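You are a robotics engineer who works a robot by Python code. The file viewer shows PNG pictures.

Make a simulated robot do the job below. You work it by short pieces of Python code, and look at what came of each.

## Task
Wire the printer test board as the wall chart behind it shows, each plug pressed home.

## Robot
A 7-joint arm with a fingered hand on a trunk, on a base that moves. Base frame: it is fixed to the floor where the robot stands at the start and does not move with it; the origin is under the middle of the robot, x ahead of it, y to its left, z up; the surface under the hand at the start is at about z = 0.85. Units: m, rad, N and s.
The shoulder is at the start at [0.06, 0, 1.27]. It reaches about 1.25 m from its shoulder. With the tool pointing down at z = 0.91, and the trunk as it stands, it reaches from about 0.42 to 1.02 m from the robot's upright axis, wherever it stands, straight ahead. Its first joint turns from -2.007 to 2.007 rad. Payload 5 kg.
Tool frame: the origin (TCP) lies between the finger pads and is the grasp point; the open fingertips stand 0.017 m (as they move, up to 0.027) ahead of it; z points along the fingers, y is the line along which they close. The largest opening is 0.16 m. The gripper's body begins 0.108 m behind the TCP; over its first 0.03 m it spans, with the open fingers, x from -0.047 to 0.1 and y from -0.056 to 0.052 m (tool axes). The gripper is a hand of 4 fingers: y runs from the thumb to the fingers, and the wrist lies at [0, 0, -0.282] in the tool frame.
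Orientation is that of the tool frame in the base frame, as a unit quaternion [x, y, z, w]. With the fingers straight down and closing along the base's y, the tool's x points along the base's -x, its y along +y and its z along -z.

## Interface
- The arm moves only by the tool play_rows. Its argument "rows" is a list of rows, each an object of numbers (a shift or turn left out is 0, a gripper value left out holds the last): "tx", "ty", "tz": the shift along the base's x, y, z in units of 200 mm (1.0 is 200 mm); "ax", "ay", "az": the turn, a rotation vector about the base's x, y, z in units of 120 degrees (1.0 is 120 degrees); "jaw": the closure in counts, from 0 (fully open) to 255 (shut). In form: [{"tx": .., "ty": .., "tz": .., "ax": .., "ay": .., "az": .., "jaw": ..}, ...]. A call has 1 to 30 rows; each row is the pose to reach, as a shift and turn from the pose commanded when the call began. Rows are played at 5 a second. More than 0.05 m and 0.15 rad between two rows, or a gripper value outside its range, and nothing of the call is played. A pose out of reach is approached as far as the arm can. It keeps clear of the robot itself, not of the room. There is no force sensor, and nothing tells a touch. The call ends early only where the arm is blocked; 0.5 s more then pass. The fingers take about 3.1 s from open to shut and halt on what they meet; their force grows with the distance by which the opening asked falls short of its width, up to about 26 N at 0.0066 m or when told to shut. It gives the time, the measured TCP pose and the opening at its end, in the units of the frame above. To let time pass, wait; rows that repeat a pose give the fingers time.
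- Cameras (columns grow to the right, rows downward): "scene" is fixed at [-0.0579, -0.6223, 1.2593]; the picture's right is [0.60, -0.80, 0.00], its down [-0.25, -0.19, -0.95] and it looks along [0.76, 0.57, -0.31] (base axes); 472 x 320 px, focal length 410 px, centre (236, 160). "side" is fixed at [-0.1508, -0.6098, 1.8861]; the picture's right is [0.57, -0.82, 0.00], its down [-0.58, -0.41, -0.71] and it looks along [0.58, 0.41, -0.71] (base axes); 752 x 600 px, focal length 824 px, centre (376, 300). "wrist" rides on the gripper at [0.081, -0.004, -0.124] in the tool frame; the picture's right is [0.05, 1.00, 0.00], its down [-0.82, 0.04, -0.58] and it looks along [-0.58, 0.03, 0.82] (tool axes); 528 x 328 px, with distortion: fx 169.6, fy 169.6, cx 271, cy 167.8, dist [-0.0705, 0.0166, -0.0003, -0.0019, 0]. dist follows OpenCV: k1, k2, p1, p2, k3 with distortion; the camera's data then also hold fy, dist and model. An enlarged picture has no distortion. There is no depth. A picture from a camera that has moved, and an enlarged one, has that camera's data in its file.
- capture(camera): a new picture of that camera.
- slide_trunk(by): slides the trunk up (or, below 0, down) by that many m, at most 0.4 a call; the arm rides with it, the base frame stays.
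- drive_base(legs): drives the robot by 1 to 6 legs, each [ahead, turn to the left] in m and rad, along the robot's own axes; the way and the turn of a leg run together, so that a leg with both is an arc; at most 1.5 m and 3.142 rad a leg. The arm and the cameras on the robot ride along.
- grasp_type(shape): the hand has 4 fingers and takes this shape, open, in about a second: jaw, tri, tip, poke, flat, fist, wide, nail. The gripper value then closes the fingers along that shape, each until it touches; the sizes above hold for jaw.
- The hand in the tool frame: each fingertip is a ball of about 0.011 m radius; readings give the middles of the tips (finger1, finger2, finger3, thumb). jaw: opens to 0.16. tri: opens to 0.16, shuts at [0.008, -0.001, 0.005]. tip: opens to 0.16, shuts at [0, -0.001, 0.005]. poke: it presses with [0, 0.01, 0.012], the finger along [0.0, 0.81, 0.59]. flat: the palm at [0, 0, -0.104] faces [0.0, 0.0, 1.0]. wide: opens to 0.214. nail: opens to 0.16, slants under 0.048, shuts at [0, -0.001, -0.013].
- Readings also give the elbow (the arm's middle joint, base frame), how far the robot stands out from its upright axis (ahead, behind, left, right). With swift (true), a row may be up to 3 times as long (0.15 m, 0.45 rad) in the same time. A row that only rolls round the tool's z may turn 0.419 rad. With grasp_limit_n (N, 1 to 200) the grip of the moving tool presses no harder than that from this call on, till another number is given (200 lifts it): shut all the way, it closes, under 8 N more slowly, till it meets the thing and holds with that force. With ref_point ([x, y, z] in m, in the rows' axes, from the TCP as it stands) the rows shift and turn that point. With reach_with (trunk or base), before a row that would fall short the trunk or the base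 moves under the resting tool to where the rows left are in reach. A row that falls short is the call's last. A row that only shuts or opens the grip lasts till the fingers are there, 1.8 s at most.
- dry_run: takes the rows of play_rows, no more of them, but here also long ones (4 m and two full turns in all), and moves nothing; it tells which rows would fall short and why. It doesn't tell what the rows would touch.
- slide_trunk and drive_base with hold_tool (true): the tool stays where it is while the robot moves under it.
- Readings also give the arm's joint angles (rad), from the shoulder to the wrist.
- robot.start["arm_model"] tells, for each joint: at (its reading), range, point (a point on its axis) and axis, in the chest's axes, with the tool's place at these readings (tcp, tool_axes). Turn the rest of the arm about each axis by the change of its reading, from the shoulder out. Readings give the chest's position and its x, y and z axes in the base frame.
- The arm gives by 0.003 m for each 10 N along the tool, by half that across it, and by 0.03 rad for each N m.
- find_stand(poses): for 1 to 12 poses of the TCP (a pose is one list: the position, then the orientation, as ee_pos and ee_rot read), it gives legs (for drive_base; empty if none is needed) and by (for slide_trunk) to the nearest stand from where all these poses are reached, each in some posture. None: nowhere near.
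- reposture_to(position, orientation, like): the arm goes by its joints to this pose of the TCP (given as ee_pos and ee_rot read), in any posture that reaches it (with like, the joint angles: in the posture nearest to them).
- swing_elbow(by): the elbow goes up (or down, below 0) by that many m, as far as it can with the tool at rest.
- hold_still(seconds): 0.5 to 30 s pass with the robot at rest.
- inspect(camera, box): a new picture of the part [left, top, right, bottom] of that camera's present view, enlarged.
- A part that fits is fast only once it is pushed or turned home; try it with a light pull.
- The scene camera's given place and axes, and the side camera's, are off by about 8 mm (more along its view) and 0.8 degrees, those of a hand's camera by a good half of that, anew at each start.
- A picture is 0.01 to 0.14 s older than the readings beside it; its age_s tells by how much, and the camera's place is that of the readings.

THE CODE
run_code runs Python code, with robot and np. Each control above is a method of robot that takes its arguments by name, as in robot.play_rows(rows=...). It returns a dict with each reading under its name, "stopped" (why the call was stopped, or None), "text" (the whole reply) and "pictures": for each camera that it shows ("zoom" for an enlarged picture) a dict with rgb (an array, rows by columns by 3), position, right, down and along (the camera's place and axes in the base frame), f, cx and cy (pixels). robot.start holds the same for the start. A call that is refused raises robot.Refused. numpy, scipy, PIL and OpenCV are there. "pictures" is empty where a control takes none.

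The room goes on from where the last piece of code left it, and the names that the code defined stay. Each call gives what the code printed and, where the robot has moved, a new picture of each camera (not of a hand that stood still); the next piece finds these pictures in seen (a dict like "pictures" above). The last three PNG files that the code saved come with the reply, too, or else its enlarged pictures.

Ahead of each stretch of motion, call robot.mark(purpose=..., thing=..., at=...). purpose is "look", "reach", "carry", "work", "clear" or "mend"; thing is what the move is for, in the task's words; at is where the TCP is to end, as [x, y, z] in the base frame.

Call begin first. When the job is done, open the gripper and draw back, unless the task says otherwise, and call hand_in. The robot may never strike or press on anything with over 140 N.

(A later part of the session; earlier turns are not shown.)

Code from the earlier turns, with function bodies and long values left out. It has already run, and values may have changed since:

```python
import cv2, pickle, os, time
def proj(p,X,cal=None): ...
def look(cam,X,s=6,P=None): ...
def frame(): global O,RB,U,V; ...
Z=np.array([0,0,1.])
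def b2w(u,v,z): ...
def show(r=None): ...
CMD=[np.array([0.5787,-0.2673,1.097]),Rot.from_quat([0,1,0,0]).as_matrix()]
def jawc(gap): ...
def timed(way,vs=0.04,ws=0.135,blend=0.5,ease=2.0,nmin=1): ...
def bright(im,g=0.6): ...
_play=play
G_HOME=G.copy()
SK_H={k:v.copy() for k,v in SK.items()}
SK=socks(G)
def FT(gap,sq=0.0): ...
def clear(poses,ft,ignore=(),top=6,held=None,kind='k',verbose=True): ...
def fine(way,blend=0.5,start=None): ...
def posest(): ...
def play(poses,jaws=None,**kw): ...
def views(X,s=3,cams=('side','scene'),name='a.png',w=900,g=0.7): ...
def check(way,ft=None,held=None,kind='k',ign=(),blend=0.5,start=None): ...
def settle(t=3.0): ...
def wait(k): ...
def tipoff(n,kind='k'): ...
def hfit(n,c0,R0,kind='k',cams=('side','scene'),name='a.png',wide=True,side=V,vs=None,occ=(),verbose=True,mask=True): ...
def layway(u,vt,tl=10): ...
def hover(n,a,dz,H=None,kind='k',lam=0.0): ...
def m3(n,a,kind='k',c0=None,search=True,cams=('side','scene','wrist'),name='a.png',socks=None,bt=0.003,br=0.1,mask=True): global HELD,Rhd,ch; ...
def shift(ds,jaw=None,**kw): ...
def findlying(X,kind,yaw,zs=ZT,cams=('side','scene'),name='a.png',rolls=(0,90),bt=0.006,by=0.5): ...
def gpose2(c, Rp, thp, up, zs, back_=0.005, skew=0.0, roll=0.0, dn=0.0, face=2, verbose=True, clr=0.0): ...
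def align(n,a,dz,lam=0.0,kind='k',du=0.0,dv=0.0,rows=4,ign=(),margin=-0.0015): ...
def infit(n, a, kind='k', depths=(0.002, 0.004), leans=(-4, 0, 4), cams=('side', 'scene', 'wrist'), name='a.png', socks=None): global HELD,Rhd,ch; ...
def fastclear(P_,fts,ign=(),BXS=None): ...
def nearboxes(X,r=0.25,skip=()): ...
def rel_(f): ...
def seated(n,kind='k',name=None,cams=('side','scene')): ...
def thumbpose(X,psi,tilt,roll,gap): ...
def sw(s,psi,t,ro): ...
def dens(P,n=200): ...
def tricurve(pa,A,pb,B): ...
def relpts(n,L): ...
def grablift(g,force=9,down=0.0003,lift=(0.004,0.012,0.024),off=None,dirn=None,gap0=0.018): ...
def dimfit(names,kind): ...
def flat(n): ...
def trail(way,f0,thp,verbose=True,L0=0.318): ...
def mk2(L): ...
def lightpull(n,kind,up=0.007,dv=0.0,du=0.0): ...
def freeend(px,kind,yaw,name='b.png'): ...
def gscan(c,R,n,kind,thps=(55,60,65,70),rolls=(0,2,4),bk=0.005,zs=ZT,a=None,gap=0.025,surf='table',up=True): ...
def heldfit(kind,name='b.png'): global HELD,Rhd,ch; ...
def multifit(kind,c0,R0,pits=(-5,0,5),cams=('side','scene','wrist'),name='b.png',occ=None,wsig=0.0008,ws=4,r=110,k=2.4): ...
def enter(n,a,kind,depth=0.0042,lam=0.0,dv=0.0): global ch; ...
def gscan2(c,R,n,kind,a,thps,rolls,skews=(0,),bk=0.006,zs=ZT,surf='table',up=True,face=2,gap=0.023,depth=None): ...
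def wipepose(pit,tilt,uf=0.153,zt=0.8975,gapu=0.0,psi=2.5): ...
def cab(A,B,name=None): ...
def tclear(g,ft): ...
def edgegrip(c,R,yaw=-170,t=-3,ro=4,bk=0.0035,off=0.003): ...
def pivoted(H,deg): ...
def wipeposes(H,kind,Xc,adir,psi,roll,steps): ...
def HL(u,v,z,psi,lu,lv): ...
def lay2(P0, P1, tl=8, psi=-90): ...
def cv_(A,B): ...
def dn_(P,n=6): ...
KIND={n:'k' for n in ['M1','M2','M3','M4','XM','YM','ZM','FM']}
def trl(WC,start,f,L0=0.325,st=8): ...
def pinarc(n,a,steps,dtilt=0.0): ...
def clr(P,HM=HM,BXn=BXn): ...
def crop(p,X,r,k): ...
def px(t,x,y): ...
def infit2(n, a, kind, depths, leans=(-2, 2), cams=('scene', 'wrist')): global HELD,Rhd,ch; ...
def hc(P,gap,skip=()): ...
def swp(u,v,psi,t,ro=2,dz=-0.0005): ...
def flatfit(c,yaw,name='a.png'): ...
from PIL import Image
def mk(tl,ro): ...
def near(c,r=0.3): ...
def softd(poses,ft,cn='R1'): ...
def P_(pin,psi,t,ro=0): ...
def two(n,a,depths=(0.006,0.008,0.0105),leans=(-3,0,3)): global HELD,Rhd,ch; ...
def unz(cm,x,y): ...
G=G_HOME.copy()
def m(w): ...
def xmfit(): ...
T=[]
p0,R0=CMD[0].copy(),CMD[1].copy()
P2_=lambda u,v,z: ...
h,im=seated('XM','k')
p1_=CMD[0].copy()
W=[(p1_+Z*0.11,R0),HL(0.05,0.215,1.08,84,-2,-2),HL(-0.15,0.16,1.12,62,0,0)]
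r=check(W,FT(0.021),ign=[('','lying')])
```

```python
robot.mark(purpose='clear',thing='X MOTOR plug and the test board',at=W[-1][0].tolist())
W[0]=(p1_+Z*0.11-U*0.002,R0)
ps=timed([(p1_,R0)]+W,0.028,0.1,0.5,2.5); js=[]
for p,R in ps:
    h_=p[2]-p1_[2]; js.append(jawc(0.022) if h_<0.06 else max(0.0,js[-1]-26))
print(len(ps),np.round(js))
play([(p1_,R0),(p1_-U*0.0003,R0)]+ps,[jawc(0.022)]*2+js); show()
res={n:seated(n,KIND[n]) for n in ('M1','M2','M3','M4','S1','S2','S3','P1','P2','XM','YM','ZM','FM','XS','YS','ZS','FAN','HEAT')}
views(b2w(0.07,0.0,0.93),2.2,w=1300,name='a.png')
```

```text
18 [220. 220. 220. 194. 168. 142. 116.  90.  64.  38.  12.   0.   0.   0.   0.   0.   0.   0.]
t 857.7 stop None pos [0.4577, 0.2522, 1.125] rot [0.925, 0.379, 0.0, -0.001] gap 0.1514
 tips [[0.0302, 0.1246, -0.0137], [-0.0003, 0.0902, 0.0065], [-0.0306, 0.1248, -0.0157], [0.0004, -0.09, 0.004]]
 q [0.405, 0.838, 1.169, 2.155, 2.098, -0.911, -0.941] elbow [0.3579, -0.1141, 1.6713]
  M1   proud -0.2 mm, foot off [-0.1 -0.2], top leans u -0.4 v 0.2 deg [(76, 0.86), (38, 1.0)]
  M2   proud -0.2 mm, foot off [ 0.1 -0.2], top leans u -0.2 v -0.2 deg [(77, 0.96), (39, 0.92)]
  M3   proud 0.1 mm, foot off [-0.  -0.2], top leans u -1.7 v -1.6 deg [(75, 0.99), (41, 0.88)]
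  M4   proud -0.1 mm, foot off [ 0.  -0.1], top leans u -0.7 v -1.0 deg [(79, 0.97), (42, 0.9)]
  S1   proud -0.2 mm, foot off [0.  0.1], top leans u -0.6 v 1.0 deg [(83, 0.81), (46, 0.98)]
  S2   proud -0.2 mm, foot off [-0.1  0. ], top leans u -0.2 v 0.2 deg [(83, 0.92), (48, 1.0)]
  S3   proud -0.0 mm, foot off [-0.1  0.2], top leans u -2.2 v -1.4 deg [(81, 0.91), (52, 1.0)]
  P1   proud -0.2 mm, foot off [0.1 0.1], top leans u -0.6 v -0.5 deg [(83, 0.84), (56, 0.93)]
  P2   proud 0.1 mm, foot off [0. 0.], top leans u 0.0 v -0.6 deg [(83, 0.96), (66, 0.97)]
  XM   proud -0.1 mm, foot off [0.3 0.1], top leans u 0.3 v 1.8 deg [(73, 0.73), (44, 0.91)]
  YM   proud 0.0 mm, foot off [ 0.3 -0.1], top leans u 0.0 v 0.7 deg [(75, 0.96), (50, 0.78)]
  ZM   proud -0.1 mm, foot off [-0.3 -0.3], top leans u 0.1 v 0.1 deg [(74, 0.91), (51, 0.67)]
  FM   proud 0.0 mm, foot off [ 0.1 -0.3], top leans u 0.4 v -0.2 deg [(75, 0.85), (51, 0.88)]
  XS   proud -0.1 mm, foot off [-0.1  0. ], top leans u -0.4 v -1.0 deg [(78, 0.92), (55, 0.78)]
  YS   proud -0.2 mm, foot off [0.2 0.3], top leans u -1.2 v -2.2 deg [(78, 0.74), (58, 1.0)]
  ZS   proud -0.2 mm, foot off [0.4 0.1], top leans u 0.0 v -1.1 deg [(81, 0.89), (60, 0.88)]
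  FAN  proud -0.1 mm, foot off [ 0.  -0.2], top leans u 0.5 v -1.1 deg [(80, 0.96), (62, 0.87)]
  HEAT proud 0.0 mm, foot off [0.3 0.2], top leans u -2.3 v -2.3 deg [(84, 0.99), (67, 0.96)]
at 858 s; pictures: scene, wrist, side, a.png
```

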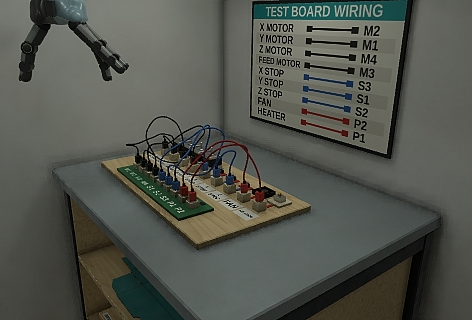

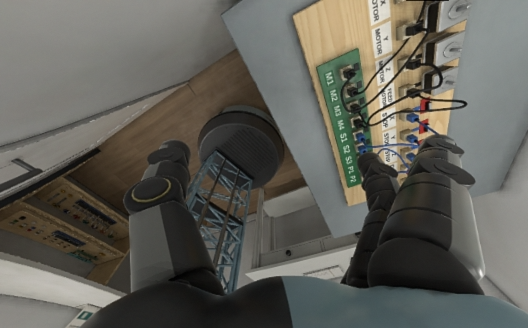

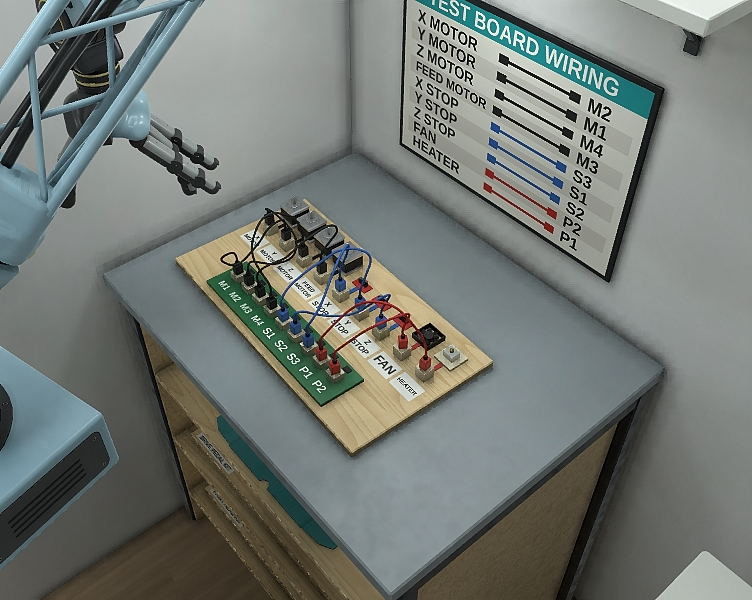

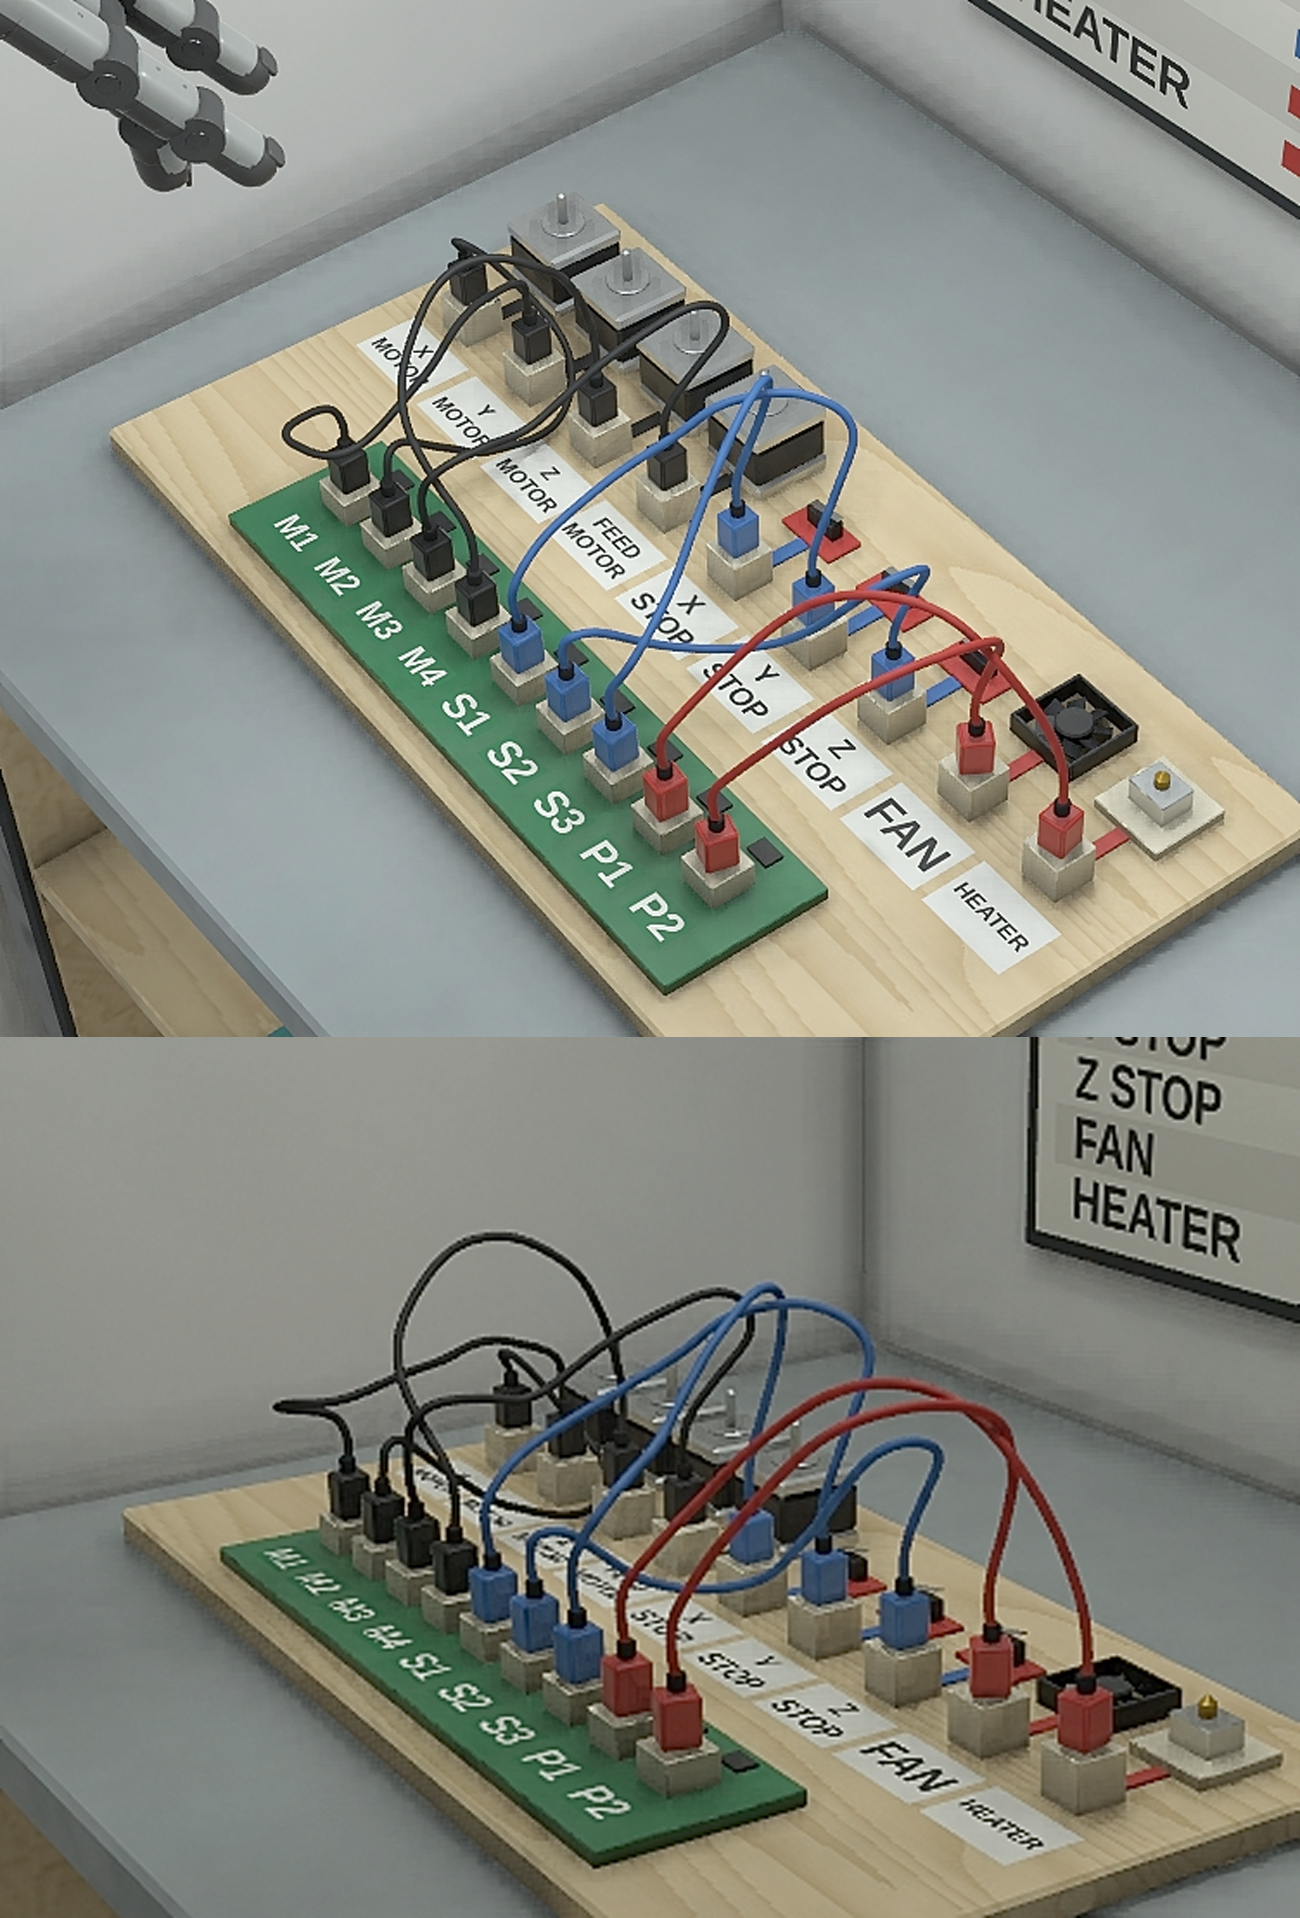

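```python
r=robot.inspect(camera='scene',box=[240,0,410,165]); im=r['pictures']['zoom']['rgb']; Image.fromarray(cv2.resize(bright(im,0.7),None,fx=2,fy=2,interpolation=cv2.INTER_CUBIC)).save('a.png')
views(b2w(0.06,0.125,0.93),5,w=1100,name='b.png',g=0.6)
print('board shift mm',(np.linalg.norm(G[:2]-G_HOME[:2])*1e3).round(1),'turn deg',np.degrees(G[2]-G_HOME[2]).round(2),'max socket shift mm',round(max(np.linalg.norm(SK[n]-SK_H[n]) for n in SK)*1e3,1))
```

```text
board shift mm 3.4 turn deg 0.57 max socket shift mm 4.3
at 858 s; pictures: a.png, b.png
```

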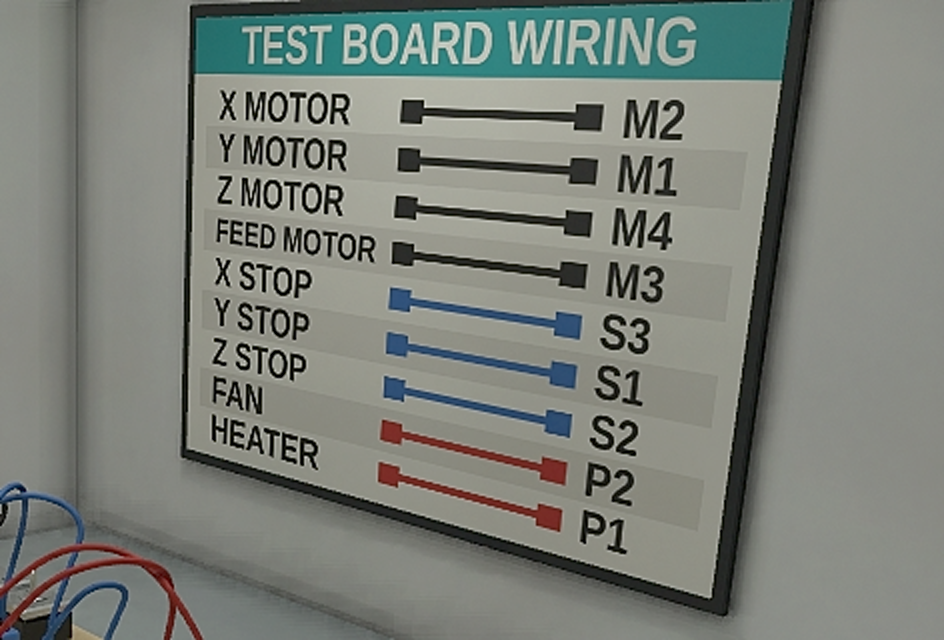

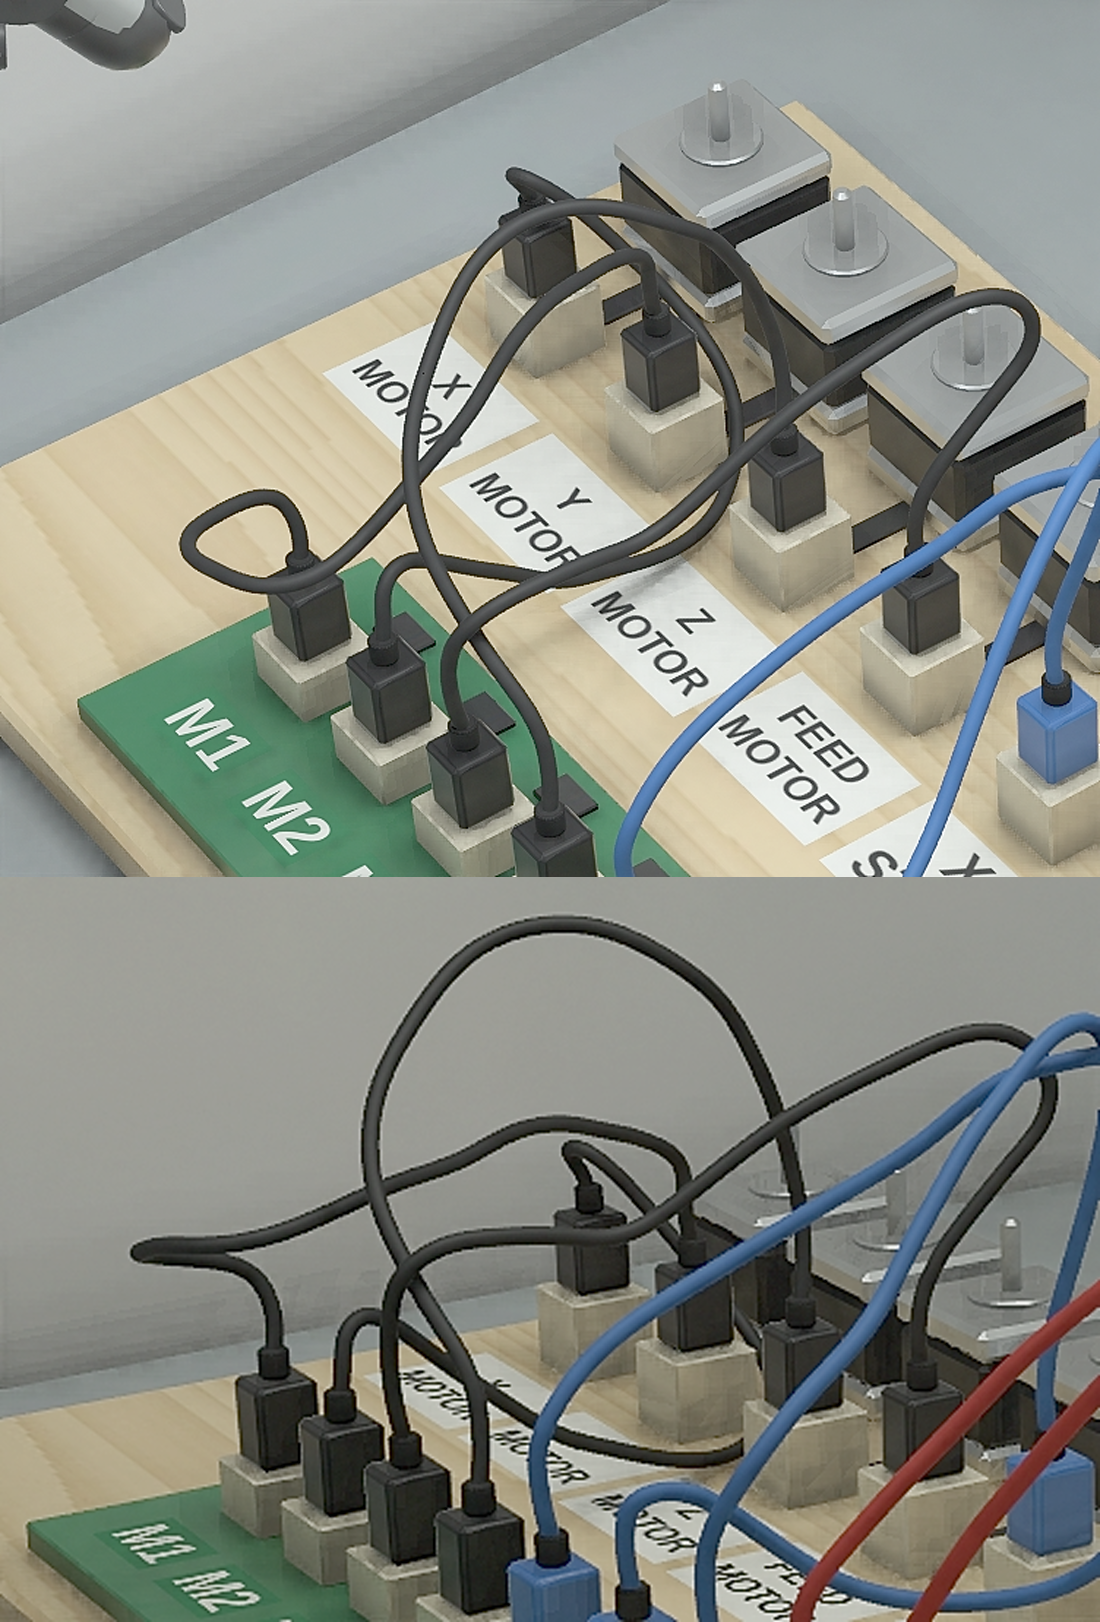

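Request:
hand_in()

```text
Handed in.
```

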